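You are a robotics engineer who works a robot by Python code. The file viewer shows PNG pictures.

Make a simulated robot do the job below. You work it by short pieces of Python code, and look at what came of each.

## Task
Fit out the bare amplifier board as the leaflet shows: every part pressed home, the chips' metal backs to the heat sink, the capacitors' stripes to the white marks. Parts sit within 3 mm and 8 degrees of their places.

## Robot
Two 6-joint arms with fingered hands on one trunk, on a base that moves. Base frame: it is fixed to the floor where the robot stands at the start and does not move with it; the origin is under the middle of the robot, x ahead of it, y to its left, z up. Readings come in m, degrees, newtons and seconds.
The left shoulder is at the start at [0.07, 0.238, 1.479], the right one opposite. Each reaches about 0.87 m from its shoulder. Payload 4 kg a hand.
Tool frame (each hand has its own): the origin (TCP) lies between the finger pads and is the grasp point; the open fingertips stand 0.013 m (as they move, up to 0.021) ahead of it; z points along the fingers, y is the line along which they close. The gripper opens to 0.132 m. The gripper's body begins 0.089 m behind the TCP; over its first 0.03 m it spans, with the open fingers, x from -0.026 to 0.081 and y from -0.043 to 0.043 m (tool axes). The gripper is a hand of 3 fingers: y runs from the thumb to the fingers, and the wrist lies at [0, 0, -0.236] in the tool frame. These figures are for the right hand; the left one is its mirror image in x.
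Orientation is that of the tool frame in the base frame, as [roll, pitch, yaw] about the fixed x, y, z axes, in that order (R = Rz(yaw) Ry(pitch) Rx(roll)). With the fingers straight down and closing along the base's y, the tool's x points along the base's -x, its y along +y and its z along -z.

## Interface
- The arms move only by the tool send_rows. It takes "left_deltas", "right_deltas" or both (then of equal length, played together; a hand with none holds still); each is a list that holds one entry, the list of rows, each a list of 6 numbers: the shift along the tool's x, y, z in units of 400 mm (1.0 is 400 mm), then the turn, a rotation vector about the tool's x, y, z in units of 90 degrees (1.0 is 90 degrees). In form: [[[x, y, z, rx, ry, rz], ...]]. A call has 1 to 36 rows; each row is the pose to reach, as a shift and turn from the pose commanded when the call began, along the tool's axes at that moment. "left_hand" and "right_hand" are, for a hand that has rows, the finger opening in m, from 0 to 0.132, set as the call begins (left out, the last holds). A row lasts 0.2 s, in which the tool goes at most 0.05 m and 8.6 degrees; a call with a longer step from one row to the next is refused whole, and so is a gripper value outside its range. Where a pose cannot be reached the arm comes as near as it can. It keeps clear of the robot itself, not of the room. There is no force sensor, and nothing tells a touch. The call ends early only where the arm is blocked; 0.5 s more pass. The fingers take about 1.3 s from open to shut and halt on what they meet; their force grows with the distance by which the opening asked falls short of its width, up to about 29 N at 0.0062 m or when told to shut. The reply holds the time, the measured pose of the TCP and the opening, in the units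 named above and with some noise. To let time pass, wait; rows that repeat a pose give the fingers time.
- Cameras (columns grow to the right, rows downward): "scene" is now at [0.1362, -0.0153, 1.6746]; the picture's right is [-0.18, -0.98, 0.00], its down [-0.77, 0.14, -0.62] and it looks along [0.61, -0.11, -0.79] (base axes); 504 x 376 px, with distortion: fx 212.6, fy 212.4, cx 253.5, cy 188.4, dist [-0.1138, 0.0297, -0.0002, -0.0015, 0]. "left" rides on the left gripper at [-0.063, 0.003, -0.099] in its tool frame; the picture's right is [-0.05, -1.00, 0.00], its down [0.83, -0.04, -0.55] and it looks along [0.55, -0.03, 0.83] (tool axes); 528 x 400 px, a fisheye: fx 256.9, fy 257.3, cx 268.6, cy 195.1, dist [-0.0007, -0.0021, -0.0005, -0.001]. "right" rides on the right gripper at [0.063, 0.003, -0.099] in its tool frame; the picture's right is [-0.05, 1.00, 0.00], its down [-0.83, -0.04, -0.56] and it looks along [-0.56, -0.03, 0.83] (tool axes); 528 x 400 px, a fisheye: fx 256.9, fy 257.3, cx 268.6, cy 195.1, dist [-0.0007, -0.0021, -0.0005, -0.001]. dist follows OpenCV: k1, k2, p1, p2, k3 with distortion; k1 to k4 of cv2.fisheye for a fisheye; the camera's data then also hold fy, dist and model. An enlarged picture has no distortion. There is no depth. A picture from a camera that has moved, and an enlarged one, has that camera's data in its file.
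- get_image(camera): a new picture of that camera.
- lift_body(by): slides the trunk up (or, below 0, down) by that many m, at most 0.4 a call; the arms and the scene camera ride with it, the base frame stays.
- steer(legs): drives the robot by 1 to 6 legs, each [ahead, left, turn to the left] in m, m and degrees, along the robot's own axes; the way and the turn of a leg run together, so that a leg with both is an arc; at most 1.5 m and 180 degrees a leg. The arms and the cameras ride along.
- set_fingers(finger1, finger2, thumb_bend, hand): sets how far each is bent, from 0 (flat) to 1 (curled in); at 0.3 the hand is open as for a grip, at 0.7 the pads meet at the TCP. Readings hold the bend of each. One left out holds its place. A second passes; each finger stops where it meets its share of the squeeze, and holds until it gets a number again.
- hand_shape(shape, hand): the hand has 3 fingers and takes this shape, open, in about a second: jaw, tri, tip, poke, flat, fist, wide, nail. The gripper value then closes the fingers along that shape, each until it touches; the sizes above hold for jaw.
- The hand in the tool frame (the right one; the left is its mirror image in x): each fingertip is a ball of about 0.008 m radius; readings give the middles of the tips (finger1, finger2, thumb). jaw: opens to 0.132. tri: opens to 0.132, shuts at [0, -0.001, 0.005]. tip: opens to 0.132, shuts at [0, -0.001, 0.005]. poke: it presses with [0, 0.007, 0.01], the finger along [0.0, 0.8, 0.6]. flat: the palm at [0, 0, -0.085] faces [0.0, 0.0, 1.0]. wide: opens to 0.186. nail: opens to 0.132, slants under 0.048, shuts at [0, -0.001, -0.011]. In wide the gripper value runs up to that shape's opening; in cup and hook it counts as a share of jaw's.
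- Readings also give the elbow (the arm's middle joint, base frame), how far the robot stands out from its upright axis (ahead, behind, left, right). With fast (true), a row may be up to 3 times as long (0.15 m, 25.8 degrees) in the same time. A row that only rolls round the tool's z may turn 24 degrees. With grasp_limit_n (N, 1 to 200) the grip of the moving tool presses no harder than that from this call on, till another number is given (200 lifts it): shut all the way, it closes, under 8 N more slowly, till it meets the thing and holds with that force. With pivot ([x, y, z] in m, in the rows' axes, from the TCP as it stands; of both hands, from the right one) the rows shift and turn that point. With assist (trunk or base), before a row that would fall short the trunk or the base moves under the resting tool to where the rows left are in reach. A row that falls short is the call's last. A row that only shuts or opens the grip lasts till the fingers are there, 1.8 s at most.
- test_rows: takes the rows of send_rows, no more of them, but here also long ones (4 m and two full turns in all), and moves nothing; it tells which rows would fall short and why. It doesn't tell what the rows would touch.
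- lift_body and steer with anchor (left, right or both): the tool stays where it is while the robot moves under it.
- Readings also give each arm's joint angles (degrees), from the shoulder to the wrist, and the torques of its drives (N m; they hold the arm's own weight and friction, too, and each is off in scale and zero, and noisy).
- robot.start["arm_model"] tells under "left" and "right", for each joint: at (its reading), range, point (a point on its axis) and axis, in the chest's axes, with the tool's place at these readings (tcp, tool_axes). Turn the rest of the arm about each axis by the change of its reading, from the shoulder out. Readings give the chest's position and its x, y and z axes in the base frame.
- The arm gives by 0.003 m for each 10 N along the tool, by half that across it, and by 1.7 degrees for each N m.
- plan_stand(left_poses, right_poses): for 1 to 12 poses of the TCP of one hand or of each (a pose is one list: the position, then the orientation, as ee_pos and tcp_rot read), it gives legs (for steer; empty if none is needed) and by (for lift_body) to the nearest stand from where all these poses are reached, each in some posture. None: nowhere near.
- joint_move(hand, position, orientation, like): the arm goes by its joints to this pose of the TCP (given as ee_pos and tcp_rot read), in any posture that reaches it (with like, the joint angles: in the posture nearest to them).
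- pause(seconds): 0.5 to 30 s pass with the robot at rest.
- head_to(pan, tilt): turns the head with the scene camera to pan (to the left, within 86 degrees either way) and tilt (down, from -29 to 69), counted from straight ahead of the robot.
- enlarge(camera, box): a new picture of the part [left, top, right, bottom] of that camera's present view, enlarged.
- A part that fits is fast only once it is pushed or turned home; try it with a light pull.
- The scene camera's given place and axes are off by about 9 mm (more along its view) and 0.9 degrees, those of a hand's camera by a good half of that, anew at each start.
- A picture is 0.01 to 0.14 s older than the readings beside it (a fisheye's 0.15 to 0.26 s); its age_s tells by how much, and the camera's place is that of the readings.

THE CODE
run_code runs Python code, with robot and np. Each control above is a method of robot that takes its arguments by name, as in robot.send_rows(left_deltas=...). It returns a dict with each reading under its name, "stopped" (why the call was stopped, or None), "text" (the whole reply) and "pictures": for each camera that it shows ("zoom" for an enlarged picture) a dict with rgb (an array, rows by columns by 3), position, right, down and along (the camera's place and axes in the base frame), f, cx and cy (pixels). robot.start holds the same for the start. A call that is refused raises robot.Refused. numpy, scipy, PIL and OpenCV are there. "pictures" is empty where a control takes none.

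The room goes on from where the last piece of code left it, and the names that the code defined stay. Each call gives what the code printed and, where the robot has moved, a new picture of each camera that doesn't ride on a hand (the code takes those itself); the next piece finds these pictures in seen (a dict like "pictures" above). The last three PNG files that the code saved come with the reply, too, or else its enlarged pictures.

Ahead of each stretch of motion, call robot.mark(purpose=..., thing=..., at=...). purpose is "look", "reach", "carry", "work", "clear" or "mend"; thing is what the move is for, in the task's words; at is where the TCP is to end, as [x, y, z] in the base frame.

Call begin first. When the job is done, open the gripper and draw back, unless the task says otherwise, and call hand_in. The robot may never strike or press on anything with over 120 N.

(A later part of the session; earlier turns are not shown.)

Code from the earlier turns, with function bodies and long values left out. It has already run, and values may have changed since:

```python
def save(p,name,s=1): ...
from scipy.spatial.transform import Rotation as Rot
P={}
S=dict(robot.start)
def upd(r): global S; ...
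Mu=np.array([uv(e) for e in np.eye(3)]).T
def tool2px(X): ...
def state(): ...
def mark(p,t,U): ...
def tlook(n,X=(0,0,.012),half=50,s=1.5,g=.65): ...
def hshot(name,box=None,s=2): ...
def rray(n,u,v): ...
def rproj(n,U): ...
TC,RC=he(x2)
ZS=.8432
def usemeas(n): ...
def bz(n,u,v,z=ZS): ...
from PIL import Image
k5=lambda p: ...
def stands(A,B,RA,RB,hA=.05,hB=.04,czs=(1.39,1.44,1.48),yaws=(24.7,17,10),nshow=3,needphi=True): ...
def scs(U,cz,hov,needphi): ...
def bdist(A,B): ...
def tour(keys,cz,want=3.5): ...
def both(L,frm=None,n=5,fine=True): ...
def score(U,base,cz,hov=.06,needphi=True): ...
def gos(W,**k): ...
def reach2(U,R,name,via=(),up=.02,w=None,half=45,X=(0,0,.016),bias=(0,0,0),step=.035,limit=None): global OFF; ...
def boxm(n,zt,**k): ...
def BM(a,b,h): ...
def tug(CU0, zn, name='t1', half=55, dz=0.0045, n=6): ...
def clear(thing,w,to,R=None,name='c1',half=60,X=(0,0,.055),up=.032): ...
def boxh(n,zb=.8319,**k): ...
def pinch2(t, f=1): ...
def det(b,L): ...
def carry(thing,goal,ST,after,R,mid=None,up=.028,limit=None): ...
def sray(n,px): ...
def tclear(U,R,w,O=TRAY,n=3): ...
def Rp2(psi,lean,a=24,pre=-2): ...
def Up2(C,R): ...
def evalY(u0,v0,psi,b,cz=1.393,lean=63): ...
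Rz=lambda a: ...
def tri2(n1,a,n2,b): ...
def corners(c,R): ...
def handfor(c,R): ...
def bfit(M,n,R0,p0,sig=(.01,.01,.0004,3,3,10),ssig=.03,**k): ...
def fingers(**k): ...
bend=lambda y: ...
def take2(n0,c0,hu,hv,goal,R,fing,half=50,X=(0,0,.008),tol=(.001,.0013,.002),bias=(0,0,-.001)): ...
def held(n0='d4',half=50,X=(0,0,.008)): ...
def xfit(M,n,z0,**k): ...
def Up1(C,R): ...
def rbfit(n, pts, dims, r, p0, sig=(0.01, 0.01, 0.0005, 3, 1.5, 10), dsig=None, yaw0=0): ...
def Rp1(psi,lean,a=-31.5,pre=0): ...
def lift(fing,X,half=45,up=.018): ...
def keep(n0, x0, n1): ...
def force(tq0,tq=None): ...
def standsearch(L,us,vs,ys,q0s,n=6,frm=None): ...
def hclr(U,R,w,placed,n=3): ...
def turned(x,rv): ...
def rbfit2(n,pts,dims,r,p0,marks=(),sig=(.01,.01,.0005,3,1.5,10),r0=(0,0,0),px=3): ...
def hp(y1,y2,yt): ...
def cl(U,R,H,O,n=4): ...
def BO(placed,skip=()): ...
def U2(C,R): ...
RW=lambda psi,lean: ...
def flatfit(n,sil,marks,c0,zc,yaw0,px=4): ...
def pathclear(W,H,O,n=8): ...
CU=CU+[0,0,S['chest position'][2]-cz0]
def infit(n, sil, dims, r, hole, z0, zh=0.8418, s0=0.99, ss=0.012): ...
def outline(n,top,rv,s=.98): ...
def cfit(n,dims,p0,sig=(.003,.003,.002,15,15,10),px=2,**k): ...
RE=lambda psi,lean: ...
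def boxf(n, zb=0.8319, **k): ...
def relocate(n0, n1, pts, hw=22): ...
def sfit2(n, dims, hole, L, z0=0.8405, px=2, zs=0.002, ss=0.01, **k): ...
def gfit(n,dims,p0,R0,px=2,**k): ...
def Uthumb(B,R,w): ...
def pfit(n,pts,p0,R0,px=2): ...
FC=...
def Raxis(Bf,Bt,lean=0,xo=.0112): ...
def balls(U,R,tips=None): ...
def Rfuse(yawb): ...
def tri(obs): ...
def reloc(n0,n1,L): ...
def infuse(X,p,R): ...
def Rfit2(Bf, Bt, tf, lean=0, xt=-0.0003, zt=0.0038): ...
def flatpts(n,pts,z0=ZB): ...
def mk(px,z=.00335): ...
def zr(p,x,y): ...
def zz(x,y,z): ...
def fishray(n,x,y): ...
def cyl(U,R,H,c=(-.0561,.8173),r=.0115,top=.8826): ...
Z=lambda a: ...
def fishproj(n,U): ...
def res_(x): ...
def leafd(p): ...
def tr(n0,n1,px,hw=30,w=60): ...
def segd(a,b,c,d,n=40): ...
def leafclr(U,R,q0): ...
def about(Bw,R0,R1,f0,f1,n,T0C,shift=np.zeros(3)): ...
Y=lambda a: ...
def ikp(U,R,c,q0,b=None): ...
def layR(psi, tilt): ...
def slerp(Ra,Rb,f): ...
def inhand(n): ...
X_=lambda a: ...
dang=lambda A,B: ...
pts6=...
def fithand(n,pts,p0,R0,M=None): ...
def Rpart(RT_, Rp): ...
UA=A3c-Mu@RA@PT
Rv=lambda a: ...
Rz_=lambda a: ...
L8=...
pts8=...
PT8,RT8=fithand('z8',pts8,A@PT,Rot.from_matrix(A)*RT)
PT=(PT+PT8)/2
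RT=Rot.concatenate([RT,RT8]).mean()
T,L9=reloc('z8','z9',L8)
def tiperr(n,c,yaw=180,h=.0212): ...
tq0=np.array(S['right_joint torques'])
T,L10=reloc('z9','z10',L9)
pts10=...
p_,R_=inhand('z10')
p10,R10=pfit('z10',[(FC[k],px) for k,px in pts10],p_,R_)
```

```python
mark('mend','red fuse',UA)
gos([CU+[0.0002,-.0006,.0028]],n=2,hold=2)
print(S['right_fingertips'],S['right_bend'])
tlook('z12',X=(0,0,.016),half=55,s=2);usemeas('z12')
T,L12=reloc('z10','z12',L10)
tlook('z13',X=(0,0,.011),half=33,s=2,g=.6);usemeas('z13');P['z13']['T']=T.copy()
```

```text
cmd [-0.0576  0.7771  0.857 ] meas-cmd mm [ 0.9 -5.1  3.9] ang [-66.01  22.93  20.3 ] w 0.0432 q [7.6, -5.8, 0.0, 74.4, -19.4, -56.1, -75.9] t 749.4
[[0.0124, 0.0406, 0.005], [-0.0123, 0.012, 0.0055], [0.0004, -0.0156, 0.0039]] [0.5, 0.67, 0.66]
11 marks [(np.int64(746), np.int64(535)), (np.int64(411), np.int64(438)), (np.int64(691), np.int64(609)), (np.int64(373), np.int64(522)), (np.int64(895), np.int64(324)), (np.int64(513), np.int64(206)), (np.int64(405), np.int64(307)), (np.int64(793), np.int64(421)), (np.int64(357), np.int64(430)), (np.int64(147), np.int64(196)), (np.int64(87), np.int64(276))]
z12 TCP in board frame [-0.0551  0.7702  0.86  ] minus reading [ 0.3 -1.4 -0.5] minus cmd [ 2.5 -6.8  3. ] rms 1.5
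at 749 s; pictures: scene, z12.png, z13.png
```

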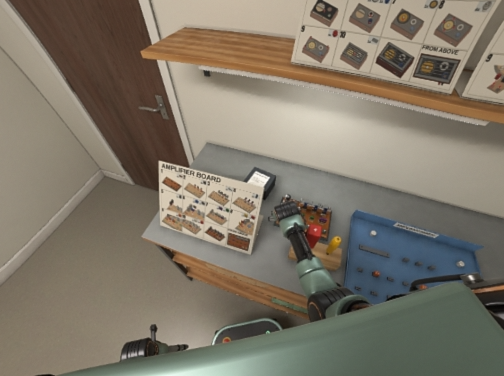

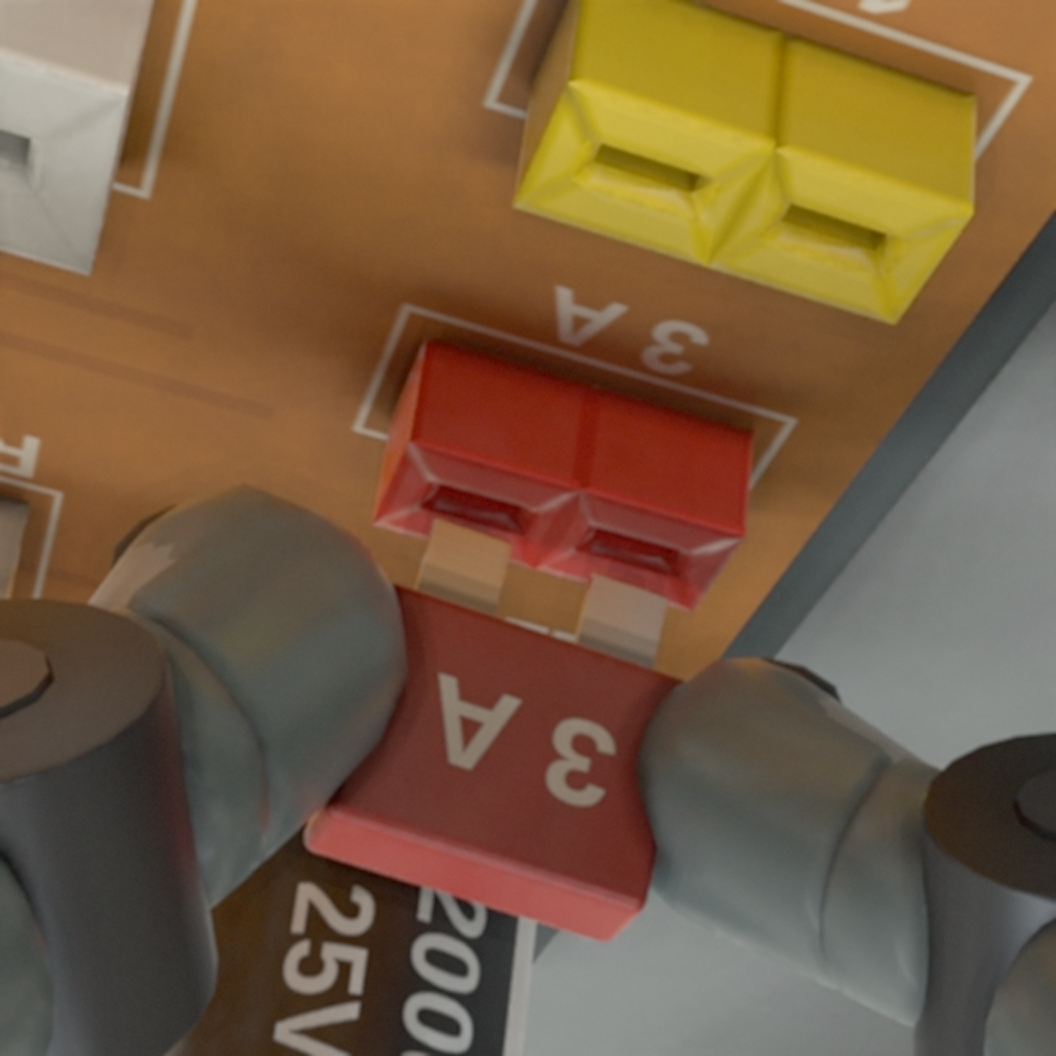

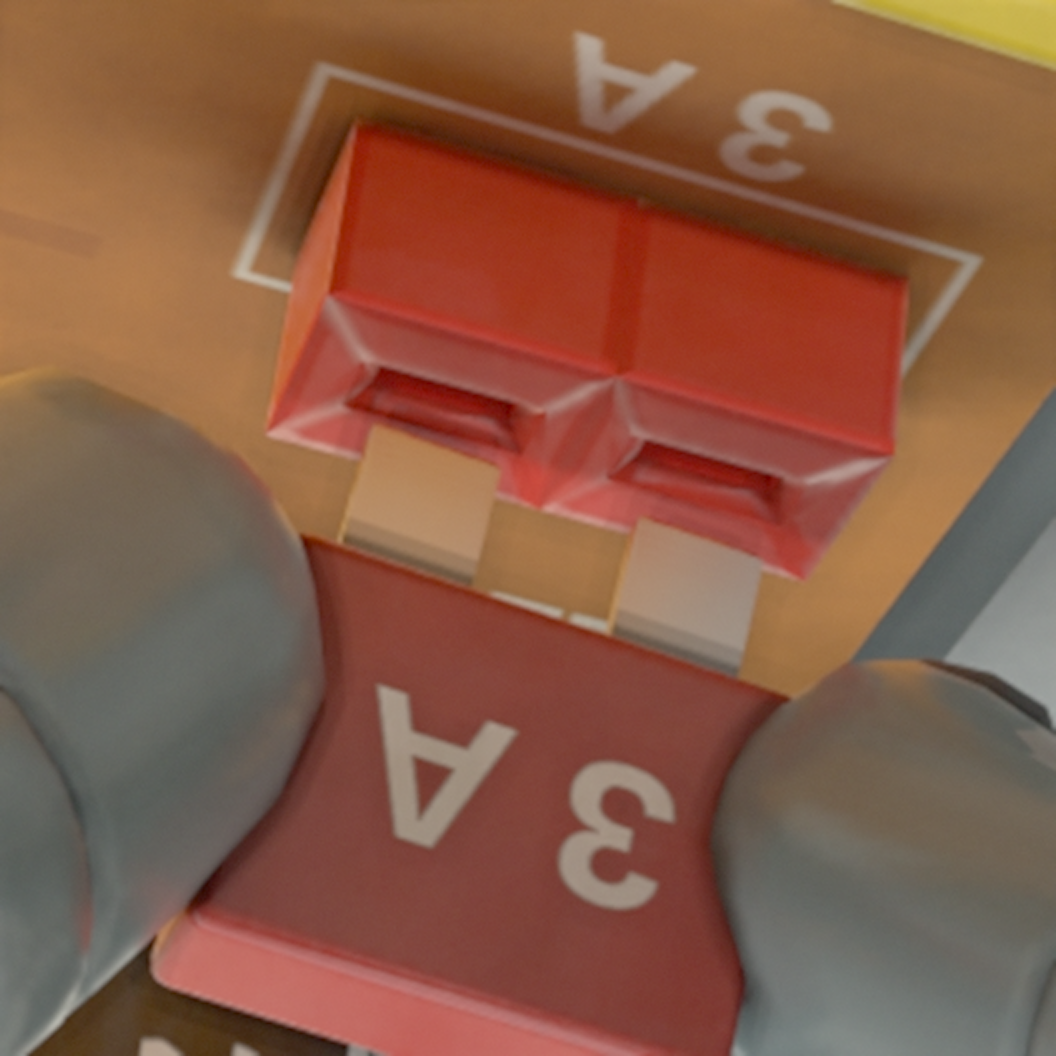

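```python
c=rproj('z12',np.array([-.0578,.7488,ZS])-T)[0]
def boxat(n,U):
    # raw pixel of a table point
    p=P[n];R=Mu@p['CR'];return tool2px(R.T@(np.array(U)-p['T']))
c=boxat('z12',[-.0578,.7488,ZS]);hshot('y1',[c[0]-30,c[1]-30,c[0]+30,c[1]+30],2);usemeas('y1');P['y1']['T']=T.copy()
c=boxat('z12',[-.0578,.7795,ZS]);hshot('y2',[c[0]-24,c[1]-24,c[0]+24,c[1]+24],2);usemeas('y2');P['y2']['T']=T.copy()
for n in('y1','y2'):
    im=np.asarray(Image.open(n+'.png').convert('RGB')).astype(float)
    g=im[...,0]*.5+im[...,1]*.5;lo,hi=np.percentile(g,[1,99.5]);Image.fromarray(np.uint8(np.clip((im-lo*.5)/(hi*1.2-lo*.5),0,1)**.8*255)).save(n+'.png')
```

```text
at 749 s; pictures: y1.png, y2.png
```

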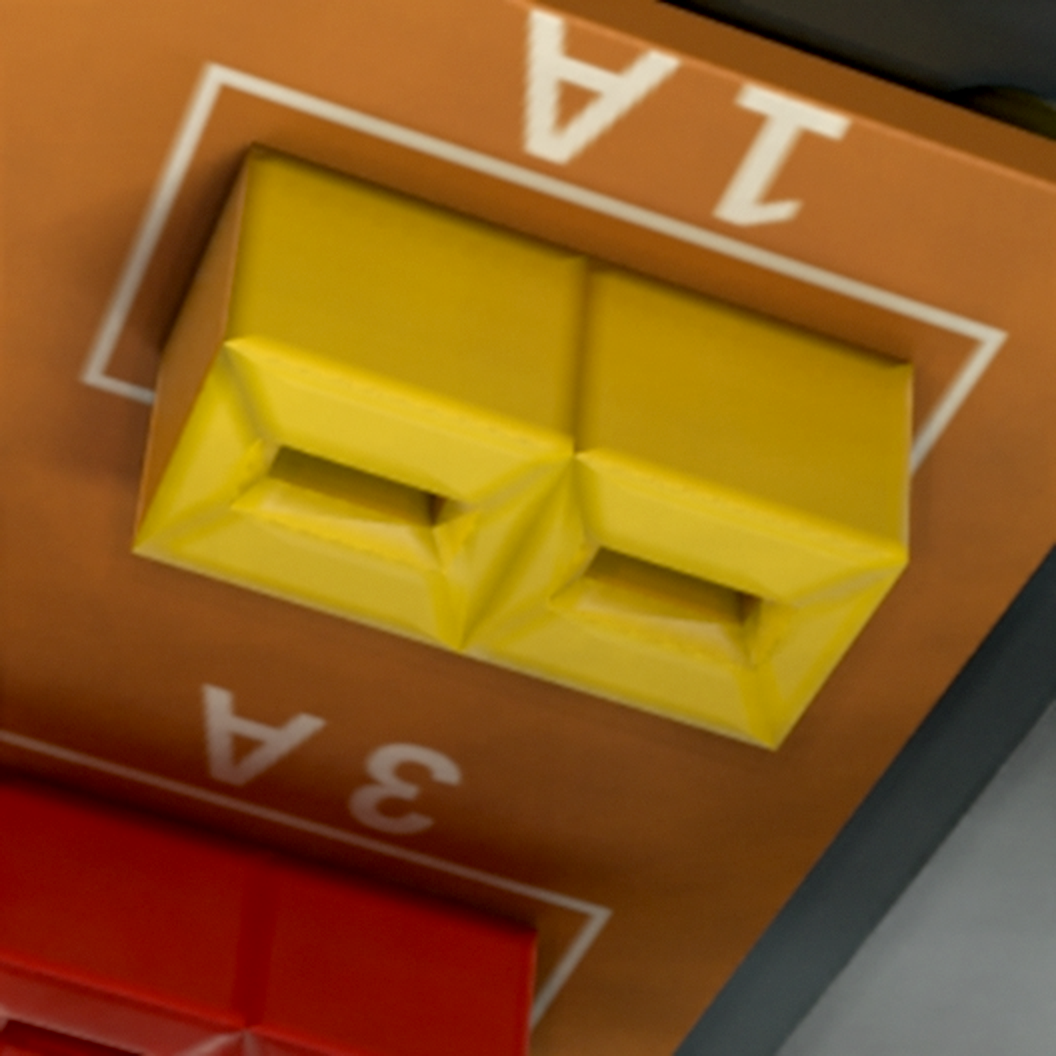

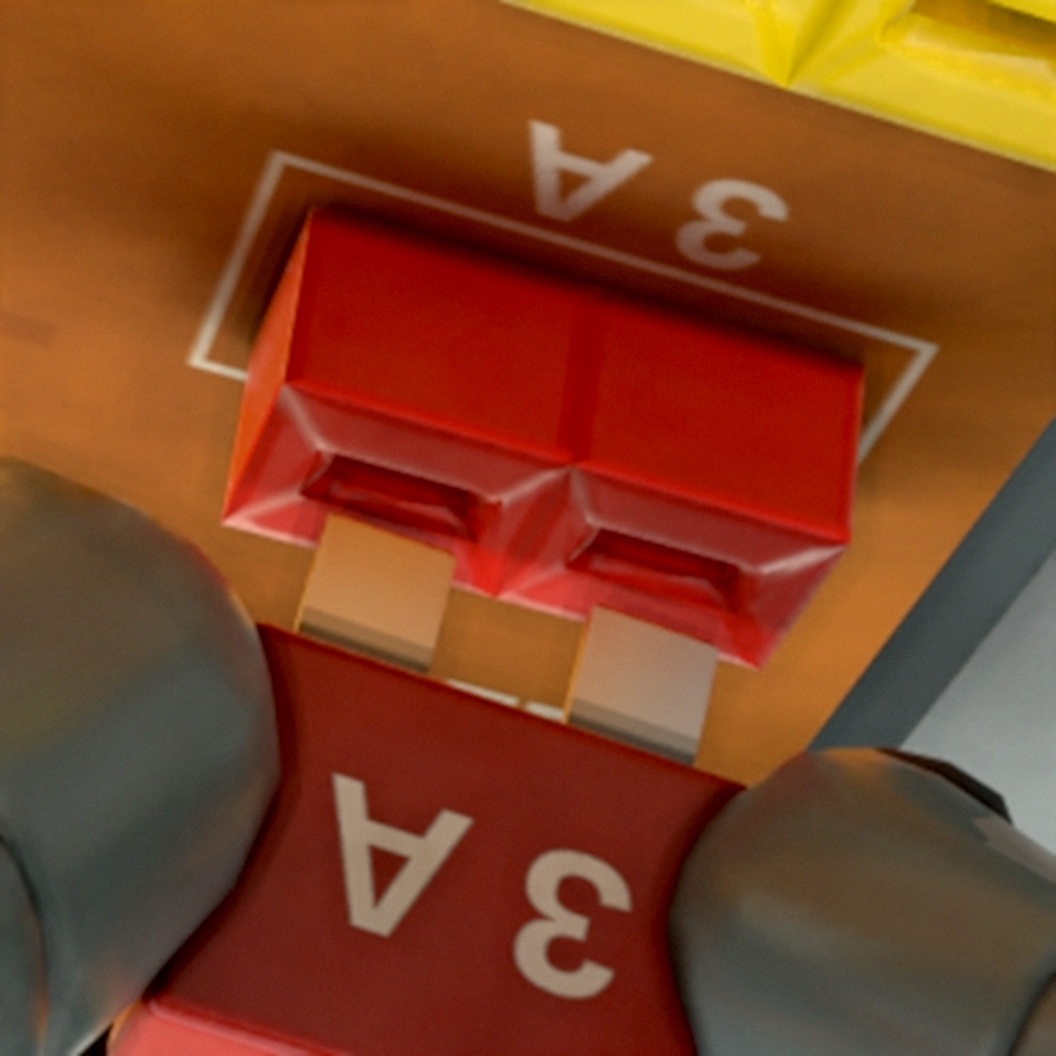

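```python
for px in [(228,343),(907,555),(133,550),(776,749),(232,508),(440,568),(265,443),(478,505),(553,603),(748,665),(590,543),(785,605)]: print('y1',px,(bz('y1',*px)*1000).round(1))
for px in [(331,291),(893,455),(267,433),(803,578),(378,368),(545,412),(345,406),(515,452),(645,441),(611,476),(781,522)]: print('z13',px,(bz('z13',*px)*1000).round(1))
# letters on the fuse face, from z6
P['z6']['T']=np.zeros(3);A6=Mu@P['z6']['CR']
p6,R6=pfit('z6',[(FC[k],px) for k,px in pts6],A6@PT,Rot.from_matrix(A6)*RT)
def onface(n,px,p,R,y):
    o,d=rray(n,*px);o=R.inv().apply(o+P[n]['T']-p);d=R.inv().apply(d);return o+d*(y-o[1])/d[1]
LET={'A1':(473,576),'A2':(580,604),'A3':(502,684),'A4':(530,692),'31':(699,663),'32':(692,704)}
for k,px in LET.items(): FC[k]=tuple(onface('z6',px,p6,R6,.00335));print(k,np.round(FC[k],4))
for k,px in pts6[6:]: print(k,onface('z6',px,p6,R6,.0004).round(4))
pts13=[('A1',(375,684)),('A2',(518,728)),('A3',(396,837)),('A4',(433,849)),('31',(676,822)),('32',(660,882)),('Lo',(375,424)),('Li',(501,468)),('Ri',(638,519)),('Ro',(763,560)),('ff',(146,972)),('fb',(188,905))]
FC2=dict(FC)
for k,px in pts6[6:]: FC2[k]=tuple(onface('z6',px,p6,R6,.0004))
p13,R13=pfit('z13',[(FC2[k],px) for k,px in pts13],p10,R10)
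print('tip',((p13+R13.apply([0,0,-.0212])-[-.0578,.7791,ZS])*1000).round(1),np.degrees((R13*Rot.from_euler('z',180,degrees=True)).as_rotvec()).round(1))
for k in('Lo','Li','Ri','Ro'): print(k,((p13+R13.apply(FC2[k])-[-.0578,.7791,ZS])*1000).round(1))
print(infuse(balls(T,P['z13']['CR']),p13,R13))
```

```text
y1 (228, 343) [-47.3 744.5]
y1 (907, 555) [-68.3 744.2]
y1 (133, 550) [-47.2 753.5]
y1 (776, 749) [-68.5 753.6]
y1 (232, 508) [-49.4 750.6]
y1 (440, 568) [-56.  750.4]
y1 (265, 443) [-49.5 747.7]
y1 (478, 505) [-56.  747.5]
y1 (553, 603) [-59.6 750.4]
y1 (748, 665) [-66.1 750.4]
y1 (590, 543) [-59.6 747.6]
y1 (785, 605) [-66.  747.6]
z13 (331, 291) [-47.3 774.6]
z13 (893, 455) [-68.5 774.9]
z13 (267, 433) [-47.3 783.8]
z13 (803, 578) [-68.4 783.8]
z13 (378, 368) [-50.  778.1]
z13 (545, 412) [-56.3 778. ]
z13 (345, 406) [-49.5 780.9]
z13 (515, 452) [-56.  780.9]
z13 (645, 441) [-60.1 778.1]
z13 (611, 476) [-59.7 780.7]
z13 (781, 522) [-66.3 780.7]
z6 rms px 2.5 top [-0.0039 -0.004  -0.009 ]
 width [ 0.12 -0.99 -0.03] thick [-0.01 -0.03  1.  ] up [-0.99 -0.12 -0.01]
A1 [-0.0054  0.0034 -0.0099]
A2 [-0.0002  0.0034 -0.0099]
A3 [-0.0033  0.0034 -0.0047]
A4 [-0.002   0.0034 -0.0047]
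31 [ 0.0058  0.0033 -0.0084]
32 [ 0.0057  0.0034 -0.0062]
Lo [-0.0075  0.0004 -0.021 ]
Li [-0.0026  0.0004 -0.021 ]
Ri [ 0.0025  0.0004 -0.0209]
Ro [ 0.0074  0.0004 -0.021 ]
z13 rms px 1.6 top [-0.0557  0.7805  0.8671]
 width [-1.   -0.    0.09] thick [ 0.01 -0.99  0.1 ] up [0.09 0.1  0.99]
tip [ 0.2 -0.8  2.9] [-5.8  5.3  0.5]
Lo [ 7.7 -1.1  2.4]
Li [ 2.8 -1.1  2.9]
Ri [-2.3 -1.1  3.4]
Ro [-7.1 -1.2  3.9]
[[ 30.8  29.2 -28.3]
 [ 14.6   0.9  -9.2]
 [-15.8   2.5  -7.7]]
at 749 s; pictures: none, as the robot has not moved
```

```python
pts11=[('A1',(397,722)),('A2',(528,763)),('A3',(415,862)),('A4',(449,875)),('31',(677,846)),('32',(661,903)),('Lo',(385,476)),('Li',(506,514)),('Ri',(637,559)),('Ro',(753,596)),('ff',(185,993)),('fb',(224,930))]
p11,R11=pfit('z11',[(FC2[k],px) for k,px in pts11],p10,R10)
M0=np.array([-.0579,.7793,ZS])
print(np.degrees((R11*Rot.from_euler('z',180,degrees=True)).as_rotvec()).round(1))
for k in('Lo','Li','Ri','Ro'): print(k,((p11+R11.apply(np.array(FC2[k])*[1,0,1])-M0)*1000).round(1))
for px in [(341,388),(871,535),(284,516),(787,652)]: print(px,(bz('z11',*px)*1000).round(1))
pts8b=[('A1',(480,634)),('A2',(565,653)),('A3',(503,720)),('A4',(526,726)),('31',(660,708)),('32',(656,738))]+pts8
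p8,R8=pfit('z8',[(FC2[k],px) for k,px in pts8b],*inhand('z8'))
A=Mu@P['z8']['CR'];pt=A.T@(p8-P['z8']['T']);rt=Rot.from_matrix(A.T)*R8
for n in('z9','z10'):
    A=Mu@P[n]['CR'];p_=P[n]['T']+A@pt;R_=Rot.from_matrix(A)*rt
    print(n,[((p_+R_.apply(np.array(FC2[k])*[1,0,1])-M0)*1000).round(1) for k in('Lo','Ro')])
```

```text
z11 rms px 2.0 top [-0.0561  0.7807  0.8655]
 width [-1.   -0.01  0.07] thick [ 0.01 -0.99  0.11] up [0.07 0.11 0.99]
[-6.3  4.2  0.6]
Lo [ 7.8 -0.9  0.9]
Li [ 2.9 -0.9  1.3]
Ri [-2.1 -1.   1.7]
Ro [-7. -1.  2.]
(341, 388) [-47.3 774.8]
(871, 535) [-68.4 774.8]
(284, 516) [-47.4 783.8]
(787, 652) [-68.5 783.8]
z8 rms px 1.4 top [-0.0545  0.7782  0.8743]
 width [-1.   -0.01  0.  ] thick [ 0.01 -1.   -0.01] up [ 0.   -0.01  1.  ]
z9 [array([ 8.6, -1.4,  1.9]), array([-6.3, -1.6,  2. ])]
z10 [array([ 6.9,  0.3, -1.8]), array([-8. ,  0.1, -1.7])]
at 749 s; pictures: none, as the robot has not moved
```

```python
FC3={k:np.array(v)*1.017 for k,v in FC2.items()}
p13,R13=pfit('z13',[(FC3[k],px) for k,px in pts13],p13,R13)
def blades(p,R,M0=M0):
    E=np.array([(p+R.apply(FC3[k]*[1,0,1])-M0)*1000 for k in('Lo','Ro')]);print('Lo',E[0].round(2),'Ro',E[1].round(2),'mid',E.mean(0).round(2),'rot',np.degrees((R*Rot.from_euler('z',180,degrees=True)).as_rotvec()).round(1));return E.mean(0)/1000
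e=blades(p13,R13)
A=Mu@P['z13']['CR'];PT=A.T@(p13-P['z13']['T']);RT=Rot.from_matrix(A.T)*R13
mark('mend','red fuse',UA)
gos([CU+[-e[0],-e[1]-.0001,-.0006]],n=1,hold=2)
def seefuse(n0,n1,L,pts_from=('z13',pts13)):
    tlook(n1,X=(0,0,.016),half=55,s=2);usemeas(n1);T,L1=reloc(n0,n1,L)
    m=n1+'z';tlook(m,X=(0,0,.011),half=33,s=2,g=.6);usemeas(m);P[m]['T']=T.copy();P[m]['CR']=P[n1]['CR']
    return T,L1
T,L14=seefuse('z12','z14',L12)
e=blades(*inhand('z14'))
print([(k,tr('z13','z14z',px,hw=22,w=40)) for k,px in pts13[:6]],S['right_fingertips'])
```

```text
z13 rms px 1.6 top [-0.0561  0.7824  0.8661]
 width [-1.   -0.    0.09] thick [ 0.01 -0.99  0.1 ] up [0.09 0.1  0.99]
Lo [7.41 1.03 1.03] Ro [-7.64  0.96  2.47] mid [-0.11  0.99  1.75] rot [-5.8  5.3  0.5]
cmd [-0.0575  0.776   0.8564] meas-cmd mm [ 0.6 -5.   2.5] ang [-65.99  22.95  20.24] w 0.0432 q [7.5, -5.9, 0.0, 74.4, -19.6, -55.9, -75.8] t 750.1
10 marks [(np.int64(745), np.int64(563)), (np.int64(412), np.int64(468)), (np.int64(690), np.int64(634)), (np.int64(893), np.int64(358)), (np.int64(514), np.int64(242)), (np.int64(406), np.int64(337)), (np.int64(792), np.int64(449)), (np.int64(359), np.int64(457)), (np.int64(150), np.int64(228)), (np.int64(90), np.int64(309))]
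z14 TCP in board frame [-0.0545  0.7689  0.859 ] minus reading [ 1.1 -1.8  0.5] minus cmd [ 3.  -7.1  2.6] rms 1.7
Lo [ 7.98 -0.35  0.01] Ro [-7.07 -0.42  1.43] mid [ 0.45 -0.38  0.72] rot [-5.8  5.2  0.5]
[('A1', (375, 684)), ('A2', (518, 728)), ('A3', (396, 837)), ('A4', (433, 849)), ('31', (676, 822)), ('32', (660, 882))] [[0.0124, 0.0406, 0.005], [-0.0123, 0.012, 0.0055], [0.0004, -0.0156, 0.0039]]
at 750 s; pictures: scene, z14.png, z14z.png
```

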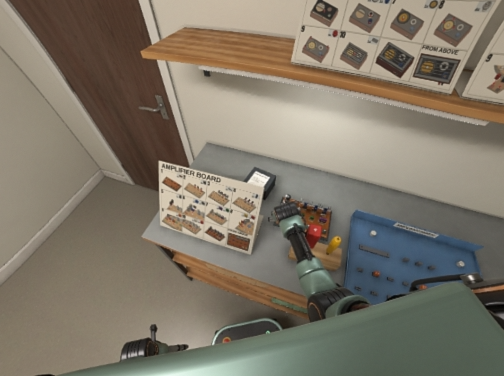

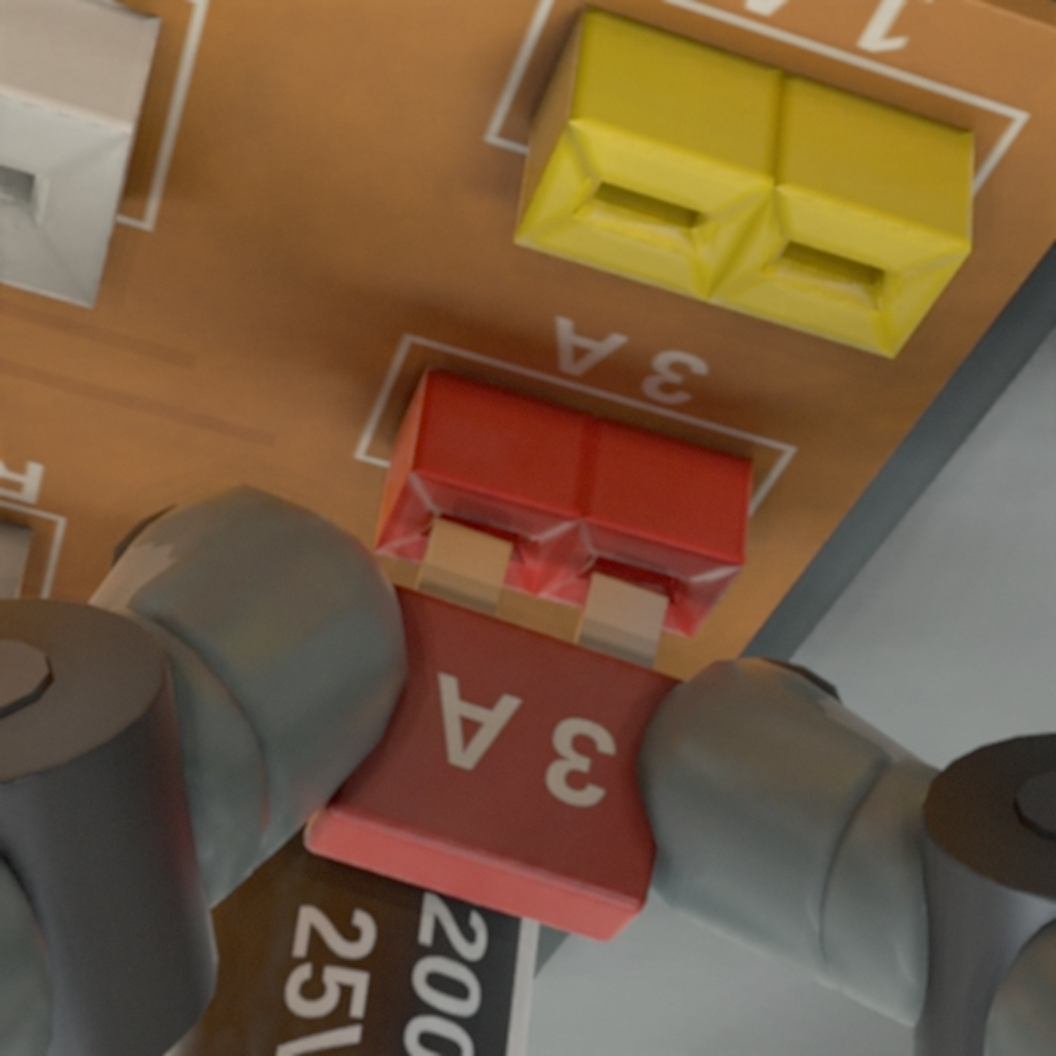

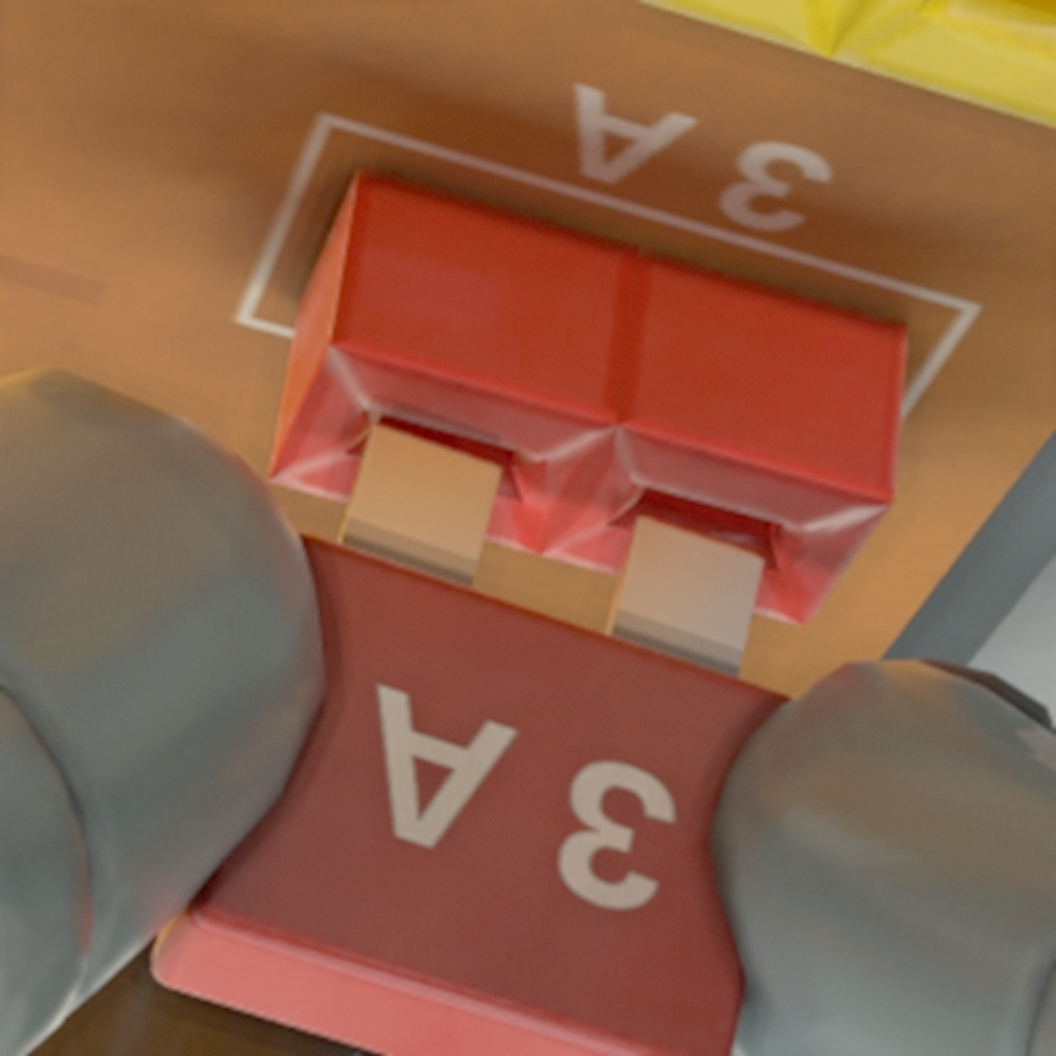

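```python
gos([CU+[-.0002,.0001,-.0018]],n=2,hold=2)
T,L15=seefuse('z14','z15',L14)
e=blades(*inhand('z15'))
print([(k,tr('z13','z15z',px,hw=22,w=40)) for k,px in pts13[:6]],S['right_fingertips'],force(tq0))
```

```text
cmd [-0.0577  0.7761  0.8546] meas-cmd mm [ 0.3 -5.7  3.2] ang [-65.96  22.94  20.22] w 0.043 q [7.5, -6.0, 0.0, 74.0, -19.8, -55.6, -75.6] t 751.0
10 marks [(np.int64(726), np.int64(580)), (np.int64(391), np.int64(486)), (np.int64(672), np.int64(650)), (np.int64(872), np.int64(377)), (np.int64(490), np.int64(261)), (np.int64(386), np.int64(354)), (np.int64(774), np.int64(465)), (np.int64(340), np.int64(473)), (np.int64(127), np.int64(245)), (np.int64(66), np.int64(327))]
z15 TCP in board frame [-0.0555  0.7685  0.8576] minus reading [ 0.6 -1.6  0.3] minus cmd [ 2.2 -7.6  3. ] rms 1.8
Lo [ 6.99 -0.73 -1.32] Ro [-8.06 -0.81  0.1 ] mid [-0.53 -0.77 -0.61] rot [-5.8  5.2  0.6]
[('A1', (376, 700)), ('A2', (521, 741)), ('A3', (408, 842)), ('A4', (447, 854)), ('31', (681, 827)), ('32', (673, 883))] [[0.0124, 0.0406, 0.005], [-0.0115, 0.0105, 0.0046], [0.0004, -0.0156, 0.0039]] [-0.5  1.6 -1.5]
at 751 s; pictures: scene, z15.png, z15z.png
```

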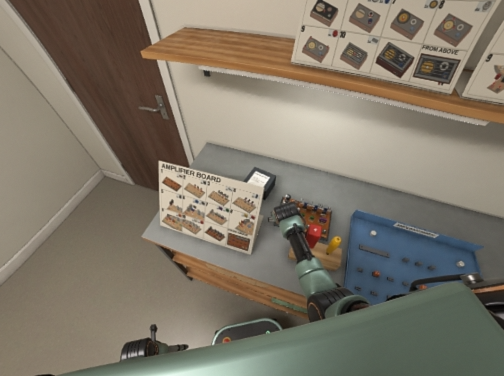

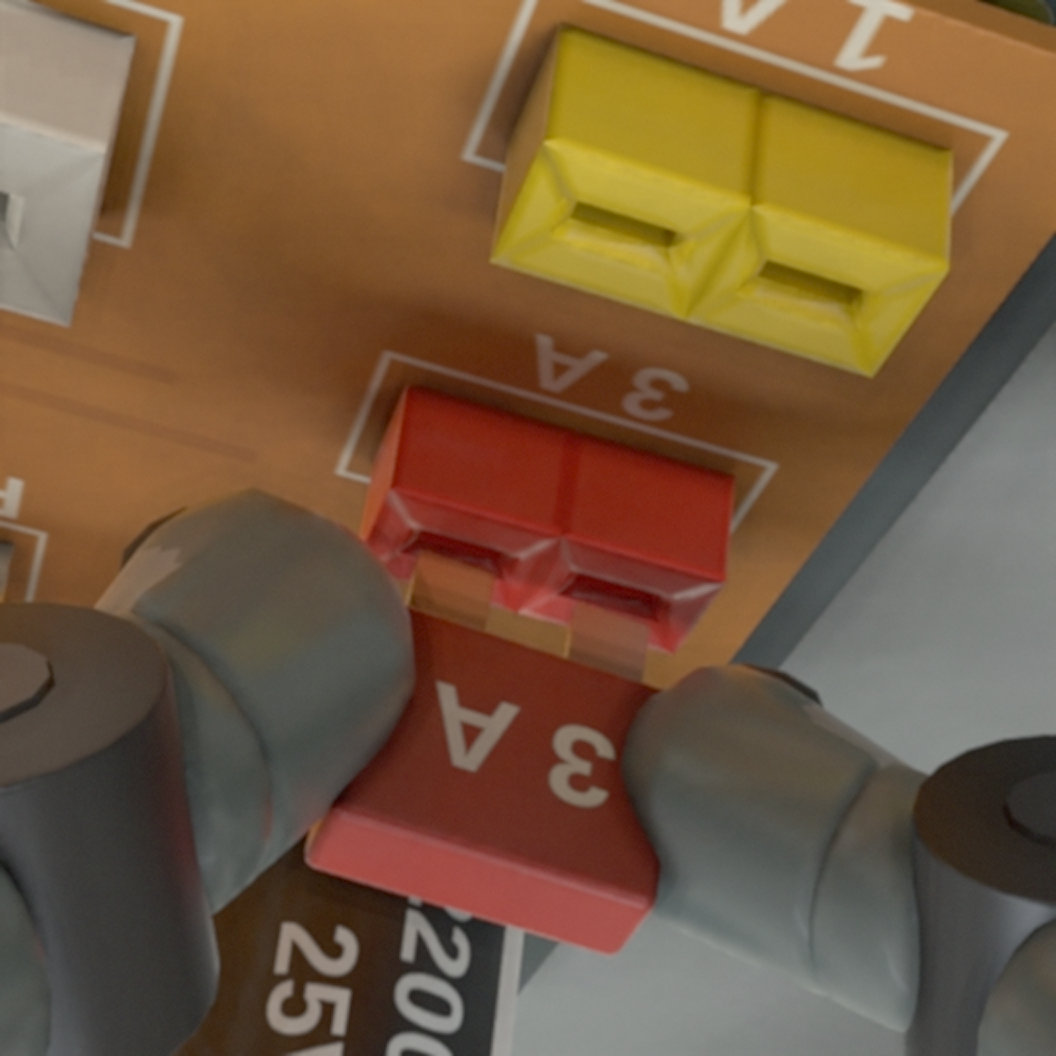

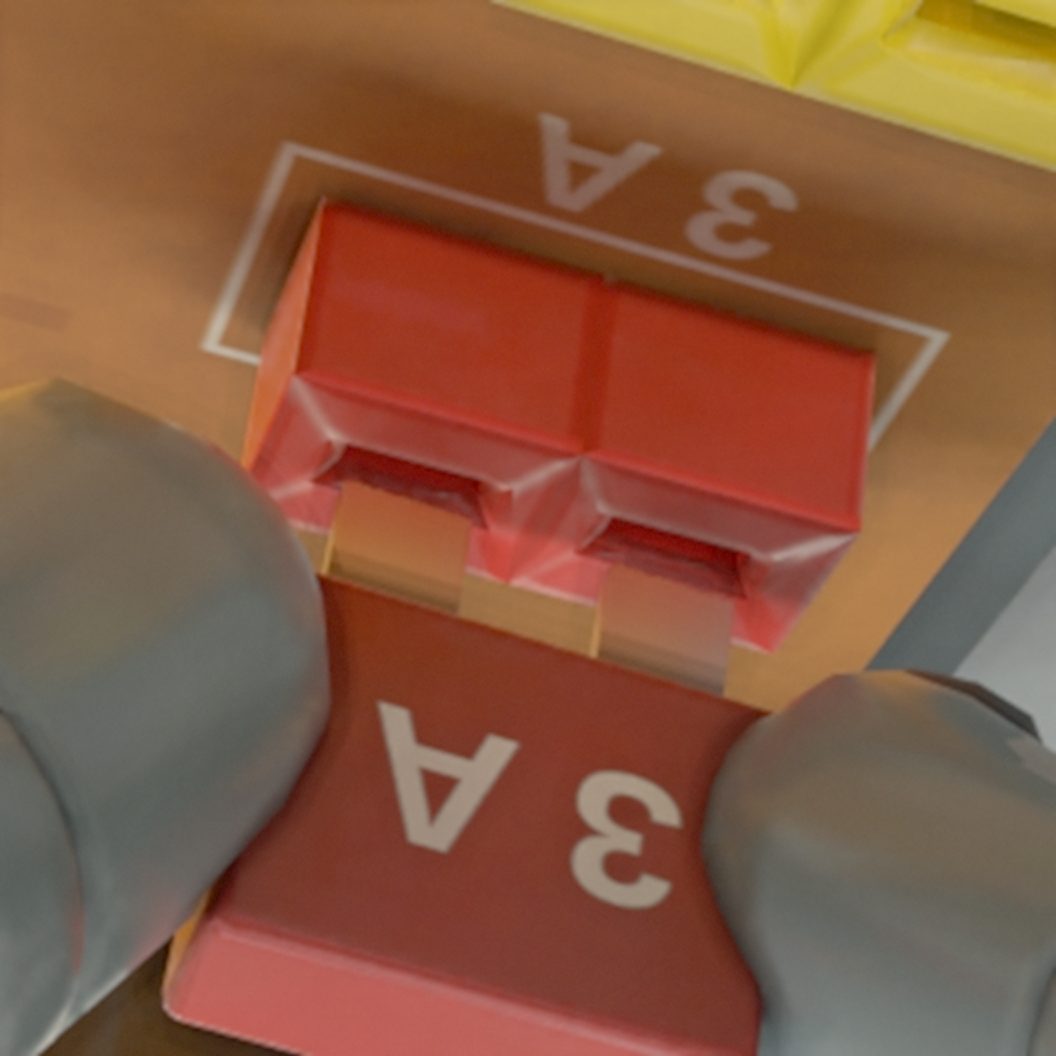

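```python
pts15=[('A1',(376,700)),('A2',(521,741)),('A3',(408,842)),('A4',(447,854)),('31',(681,827)),('32',(673,883)),('Lo',(343,481)),('Li',(471,520)),('Ri',(611,563)),('Ro',(734,598)),('ff',(160,1012)),('fb',(211,915))]
p15,R15=pfit('z15z',[(FC3[k],px) for k,px in pts15],*inhand('z15'))
e=blades(p15,R15)
print(infuse(balls(T,P['z15']['CR']),p15,R15));print(balls(T,P['z15']['CR']))
print(infuse(balls(P['z14']['T'],P['z14']['CR'],[[0.0124, 0.0406, 0.005], [-0.0123, 0.012, 0.0055], [0.0004, -0.0156, 0.0039]]),*inhand('z14')))
r=robot.enlarge(camera='scene',box=[255,185,315,245]);save(r['pictures']['zoom'],'sz.png',2)
```

```text
z15z rms px 1.7 top [-0.0571  0.7789  0.8649]
 width [-1.   -0.01  0.05] thick [ 0.01 -1.   -0.08] up [ 0.05 -0.08  1.  ]
Lo [7.41 1.27 0.09] Ro [-7.68  1.07  0.85] mid [-0.13  1.17  0.47] rot [4.3 2.7 0.7]
[[ 31.2  33.5 -21.5]
 [ 12.3   3.   -7.6]
 [-16.3   4.2  -7.9]]
[[-0.0889  0.7466  0.8424]
 [-0.0697  0.7762  0.8577]
 [-0.0411  0.7755  0.856 ]]
[[ 30.4  31.3 -27.5]
 [ 14.2   3.   -8.3]
 [-16.1   4.6  -6.9]]
at 751 s; pictures: sz.png
```

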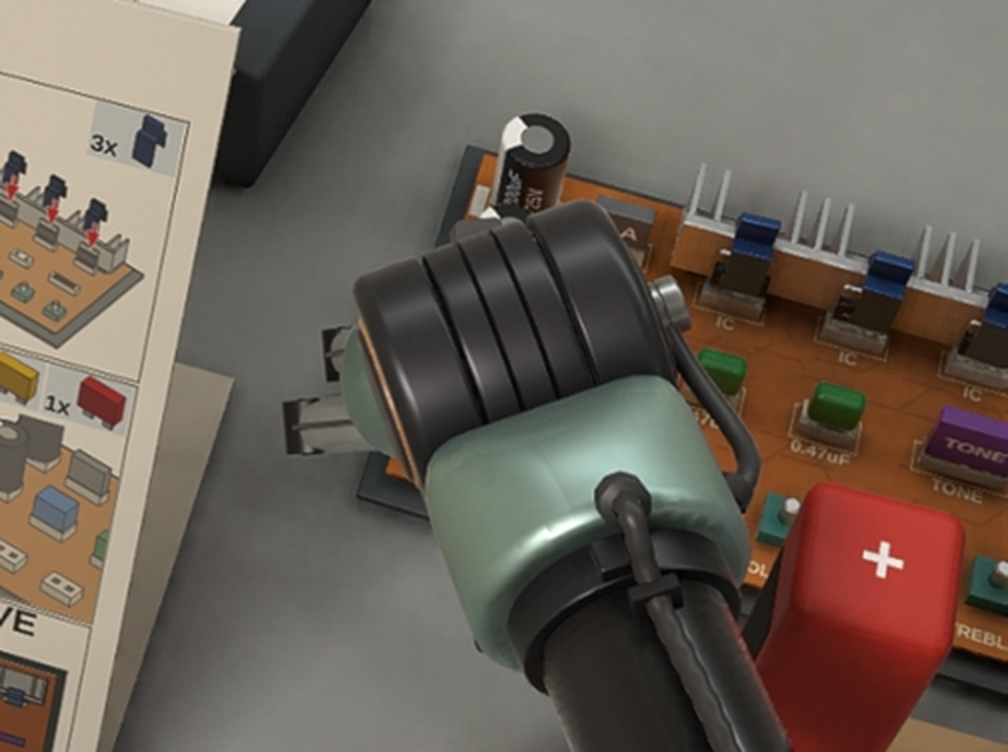

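```python
def trunk(by):
    global CU
    z0=S['chest position'][2];upd(robot.lift_body(by=float(by)));CU=CU+[0,0,by];print('chest',z0,'->',S['chest position'][2],end=' ');state()
print(S['right_bend'],TC)
trunk(.003)
T0=T.copy()
T,L16=seefuse('z15','z16',L15)
print('moved mm',((T-T0)*1000).round(2))
pts16=[(k,tr('z15z','z16z',px,hw=22,w=40)) for k,px in pts15[:6]];print(pts16,S['right_fingertips'])
```

```text
[0.5, 0.68, 0.65] [ 0.0629  0.0055 -0.1103]
chest 1.4528 -> 1.4528 cmd [-0.0577  0.7761  0.8576] meas-cmd mm [ 1.6 -6.2  3.3] ang [-66.02  22.92  20.23] w 0.0435 q [7.4, -6.0, 0.0, 74.8, -19.7, -56.2, -75.9] t 752.0
10 marks [(np.int64(737), np.int64(534)), (np.int64(406), np.int64(440)), (np.int64(683), np.int64(606)), (np.int64(883), np.int64(327)), (np.int64(506), np.int64(210)), (np.int64(401), np.int64(309)), (np.int64(784), np.int64(421)), (np.int64(354), np.int64(431)), (np.int64(146), np.int64(200)), (np.int64(87), np.int64(279))]
z16 TCP in board frame [-0.0551  0.7687  0.8611] minus reading [-0.3 -1.   0.6] minus cmd [ 2.6 -7.4  3.5] rms 1.8
moved mm [0.41 0.16 3.43]
[('A1', (384, 679)), ('A2', (529, 720)), ('A3', (415, 823)), ('A4', (453, 834)), ('31', (689, 807)), ('32', (679, 863))] [[0.0124, 0.0406, 0.005], [-0.0123, 0.012, 0.0058], [0.0004, -0.0156, 0.0039]]
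at 752 s; pictures: scene, z16.png, z16z.png
```

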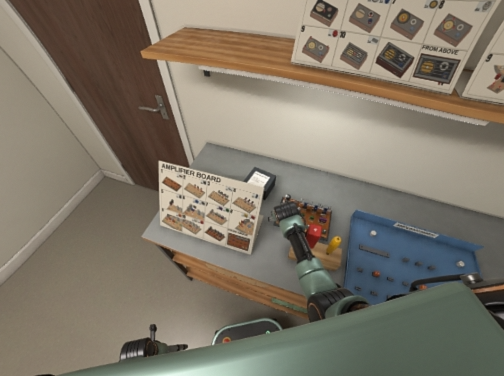

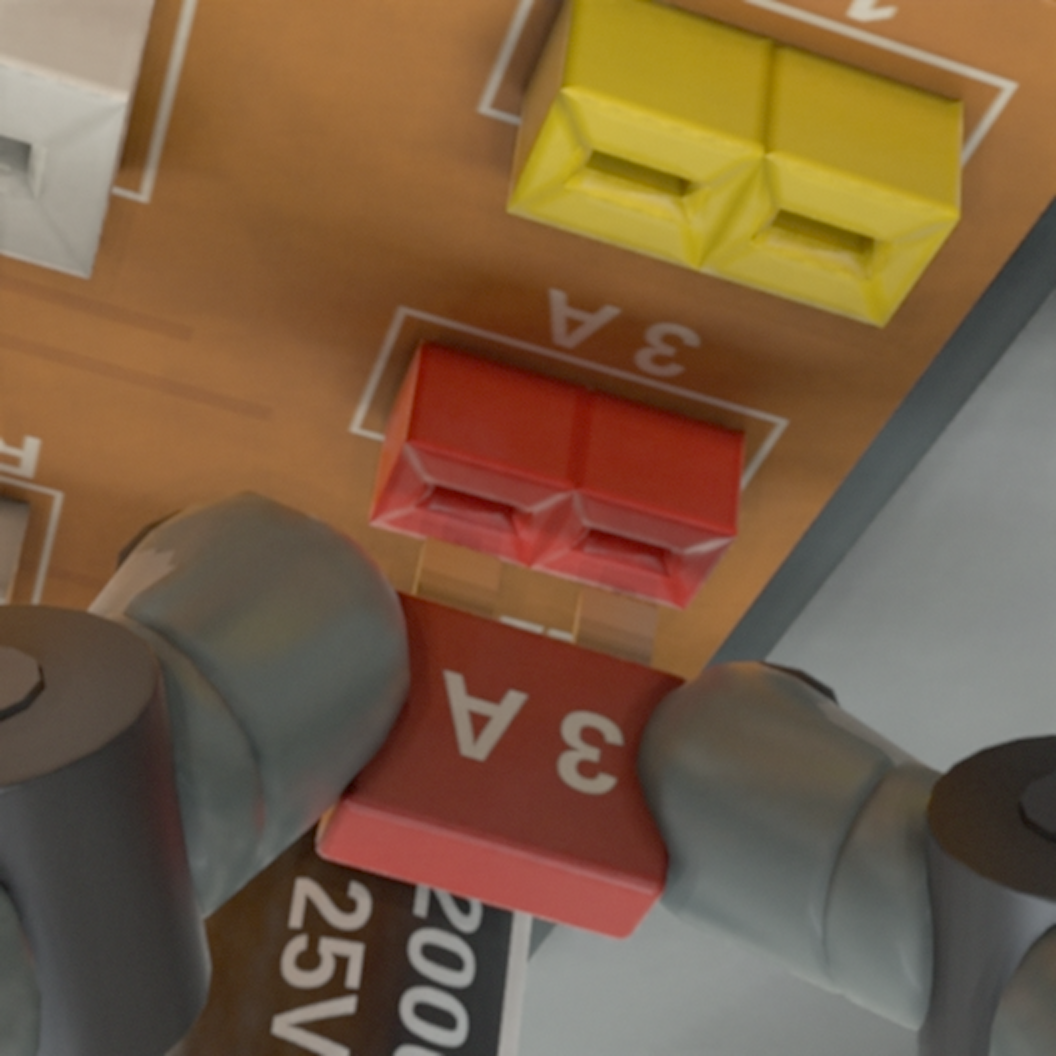

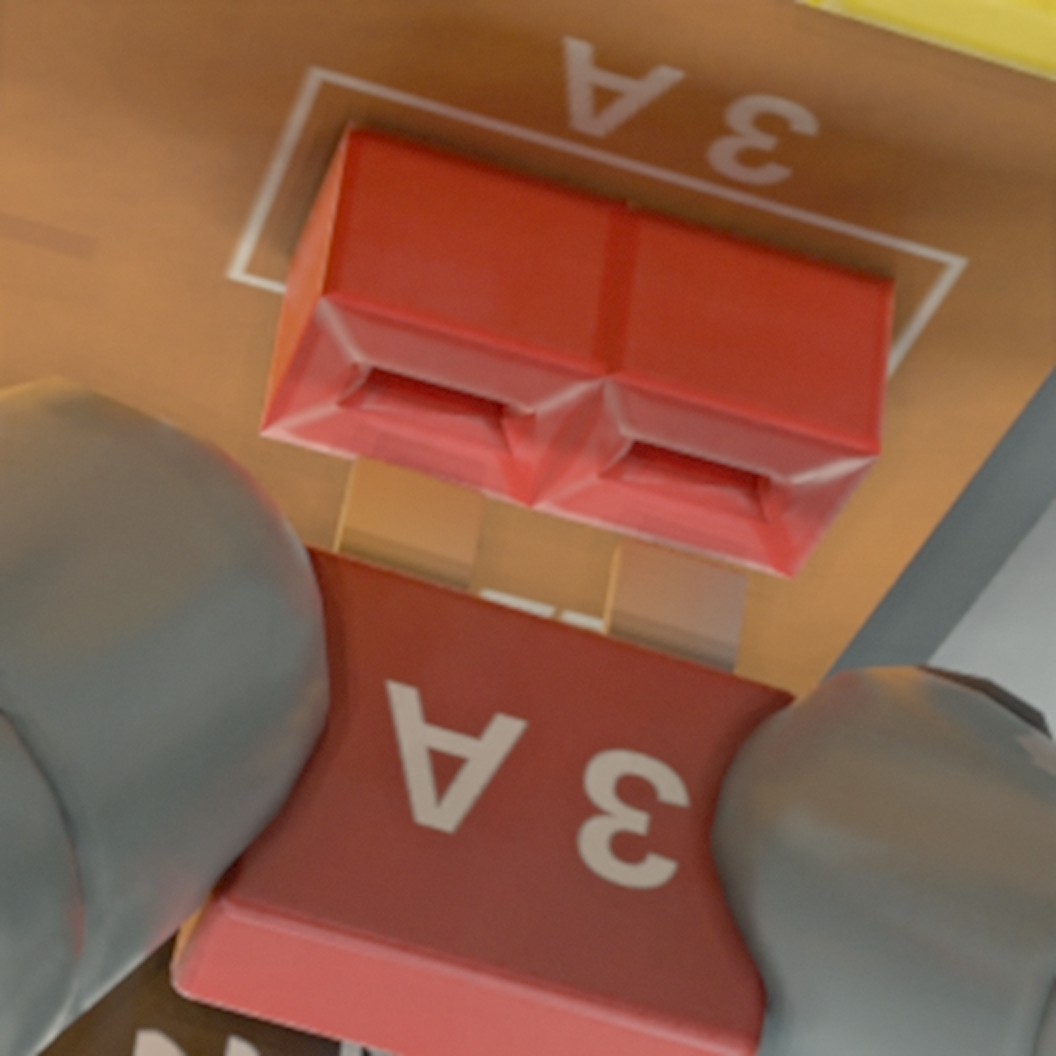

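```python
pts16=pts16+[('Lo',(356,456)),('Li',(483,495)),('Ri',(622,540)),('Ro',(746,575)),('ff',(167,988)),('fb',(219,895))]
p16,R16=pfit('z16z',[(FC3[k],px) for k,px in pts16],p15+[0,0,.003],R15)
e=blades(p16,R16)
print(infuse(balls(T,P['z16']['CR']),p16,R16))
# averaged close pictures of the socket and blades
def avgshot(name,U,half,k=8):
    c=boxat('z16',U);ims=[]
    for i in range(k):
        hshot(name,[c[0]-half,c[1]-half,c[0]+half,c[1]+half],2);ims.append(np.asarray(Image.open(name+'.png').convert('RGB')).astype(float))
    usemeas(name);P[name]['T']=T.copy();P[name]['CR']=P['z16']['CR'];im=np.mean(ims,0);Image.fromarray(np.uint8(255*np.clip(im/np.percentile(im,99.5),0,1)**.7)).save(name+'.png');return im
im=avgshot('y3',[-.0578,.782,ZS],33)
print([n for n in P][-80:])
```

```text
z16z rms px 1.8 top [-0.0568  0.7792  0.8674]
 width [-1.   -0.01  0.05] thick [ 0.01 -1.   -0.05] up [ 0.05 -0.05  1.  ]
Lo [7.57 1.14 2.51] Ro [-7.52  0.92  3.36] mid [0.03 1.03 2.94] rot [2.9 3.  0.7]
[[ 31.   33.1 -21.5]
 [ 13.9   2.3  -7.8]
 [-16.5   4.2  -7. ]]
['q8', 'q9', 'q10', 'q11', 'q12', 'q13', 'q14', 'q15', 'q16', 'w1', 'r3b', 'r4b', 'r6', 'r7', 'w2', 'r8', 'r9', 's1', 's2', 's3', 's4', 's5', 's6', 's7', 's8', 's9', 's10', 's11', 's12', 's12b', 'w3', 't2', 't3', 't4', 't5', 'u1', 'u2', 'u3', 'u4', 'u5', 'v1', 'v2', 'v3', 'v4', 'v5', 'v6', 'v7', 'v8', 'v9', 'v10', 'v11', 'v12', 'x1', 'x2', 'x3', 'x4', 'x5', 'y1', 'y2', 'y3', 'y4', 'z1', 'z2', 'z3', 'z4', 'z5', 'z6', 'z7', 'z8', 'z9', 'z10', 'z11', 'z12', 'z13', 'z14', 'z14z', 'z15', 'z15z', 'z16', 'z16z']
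at 752 s; pictures: y3.png
```

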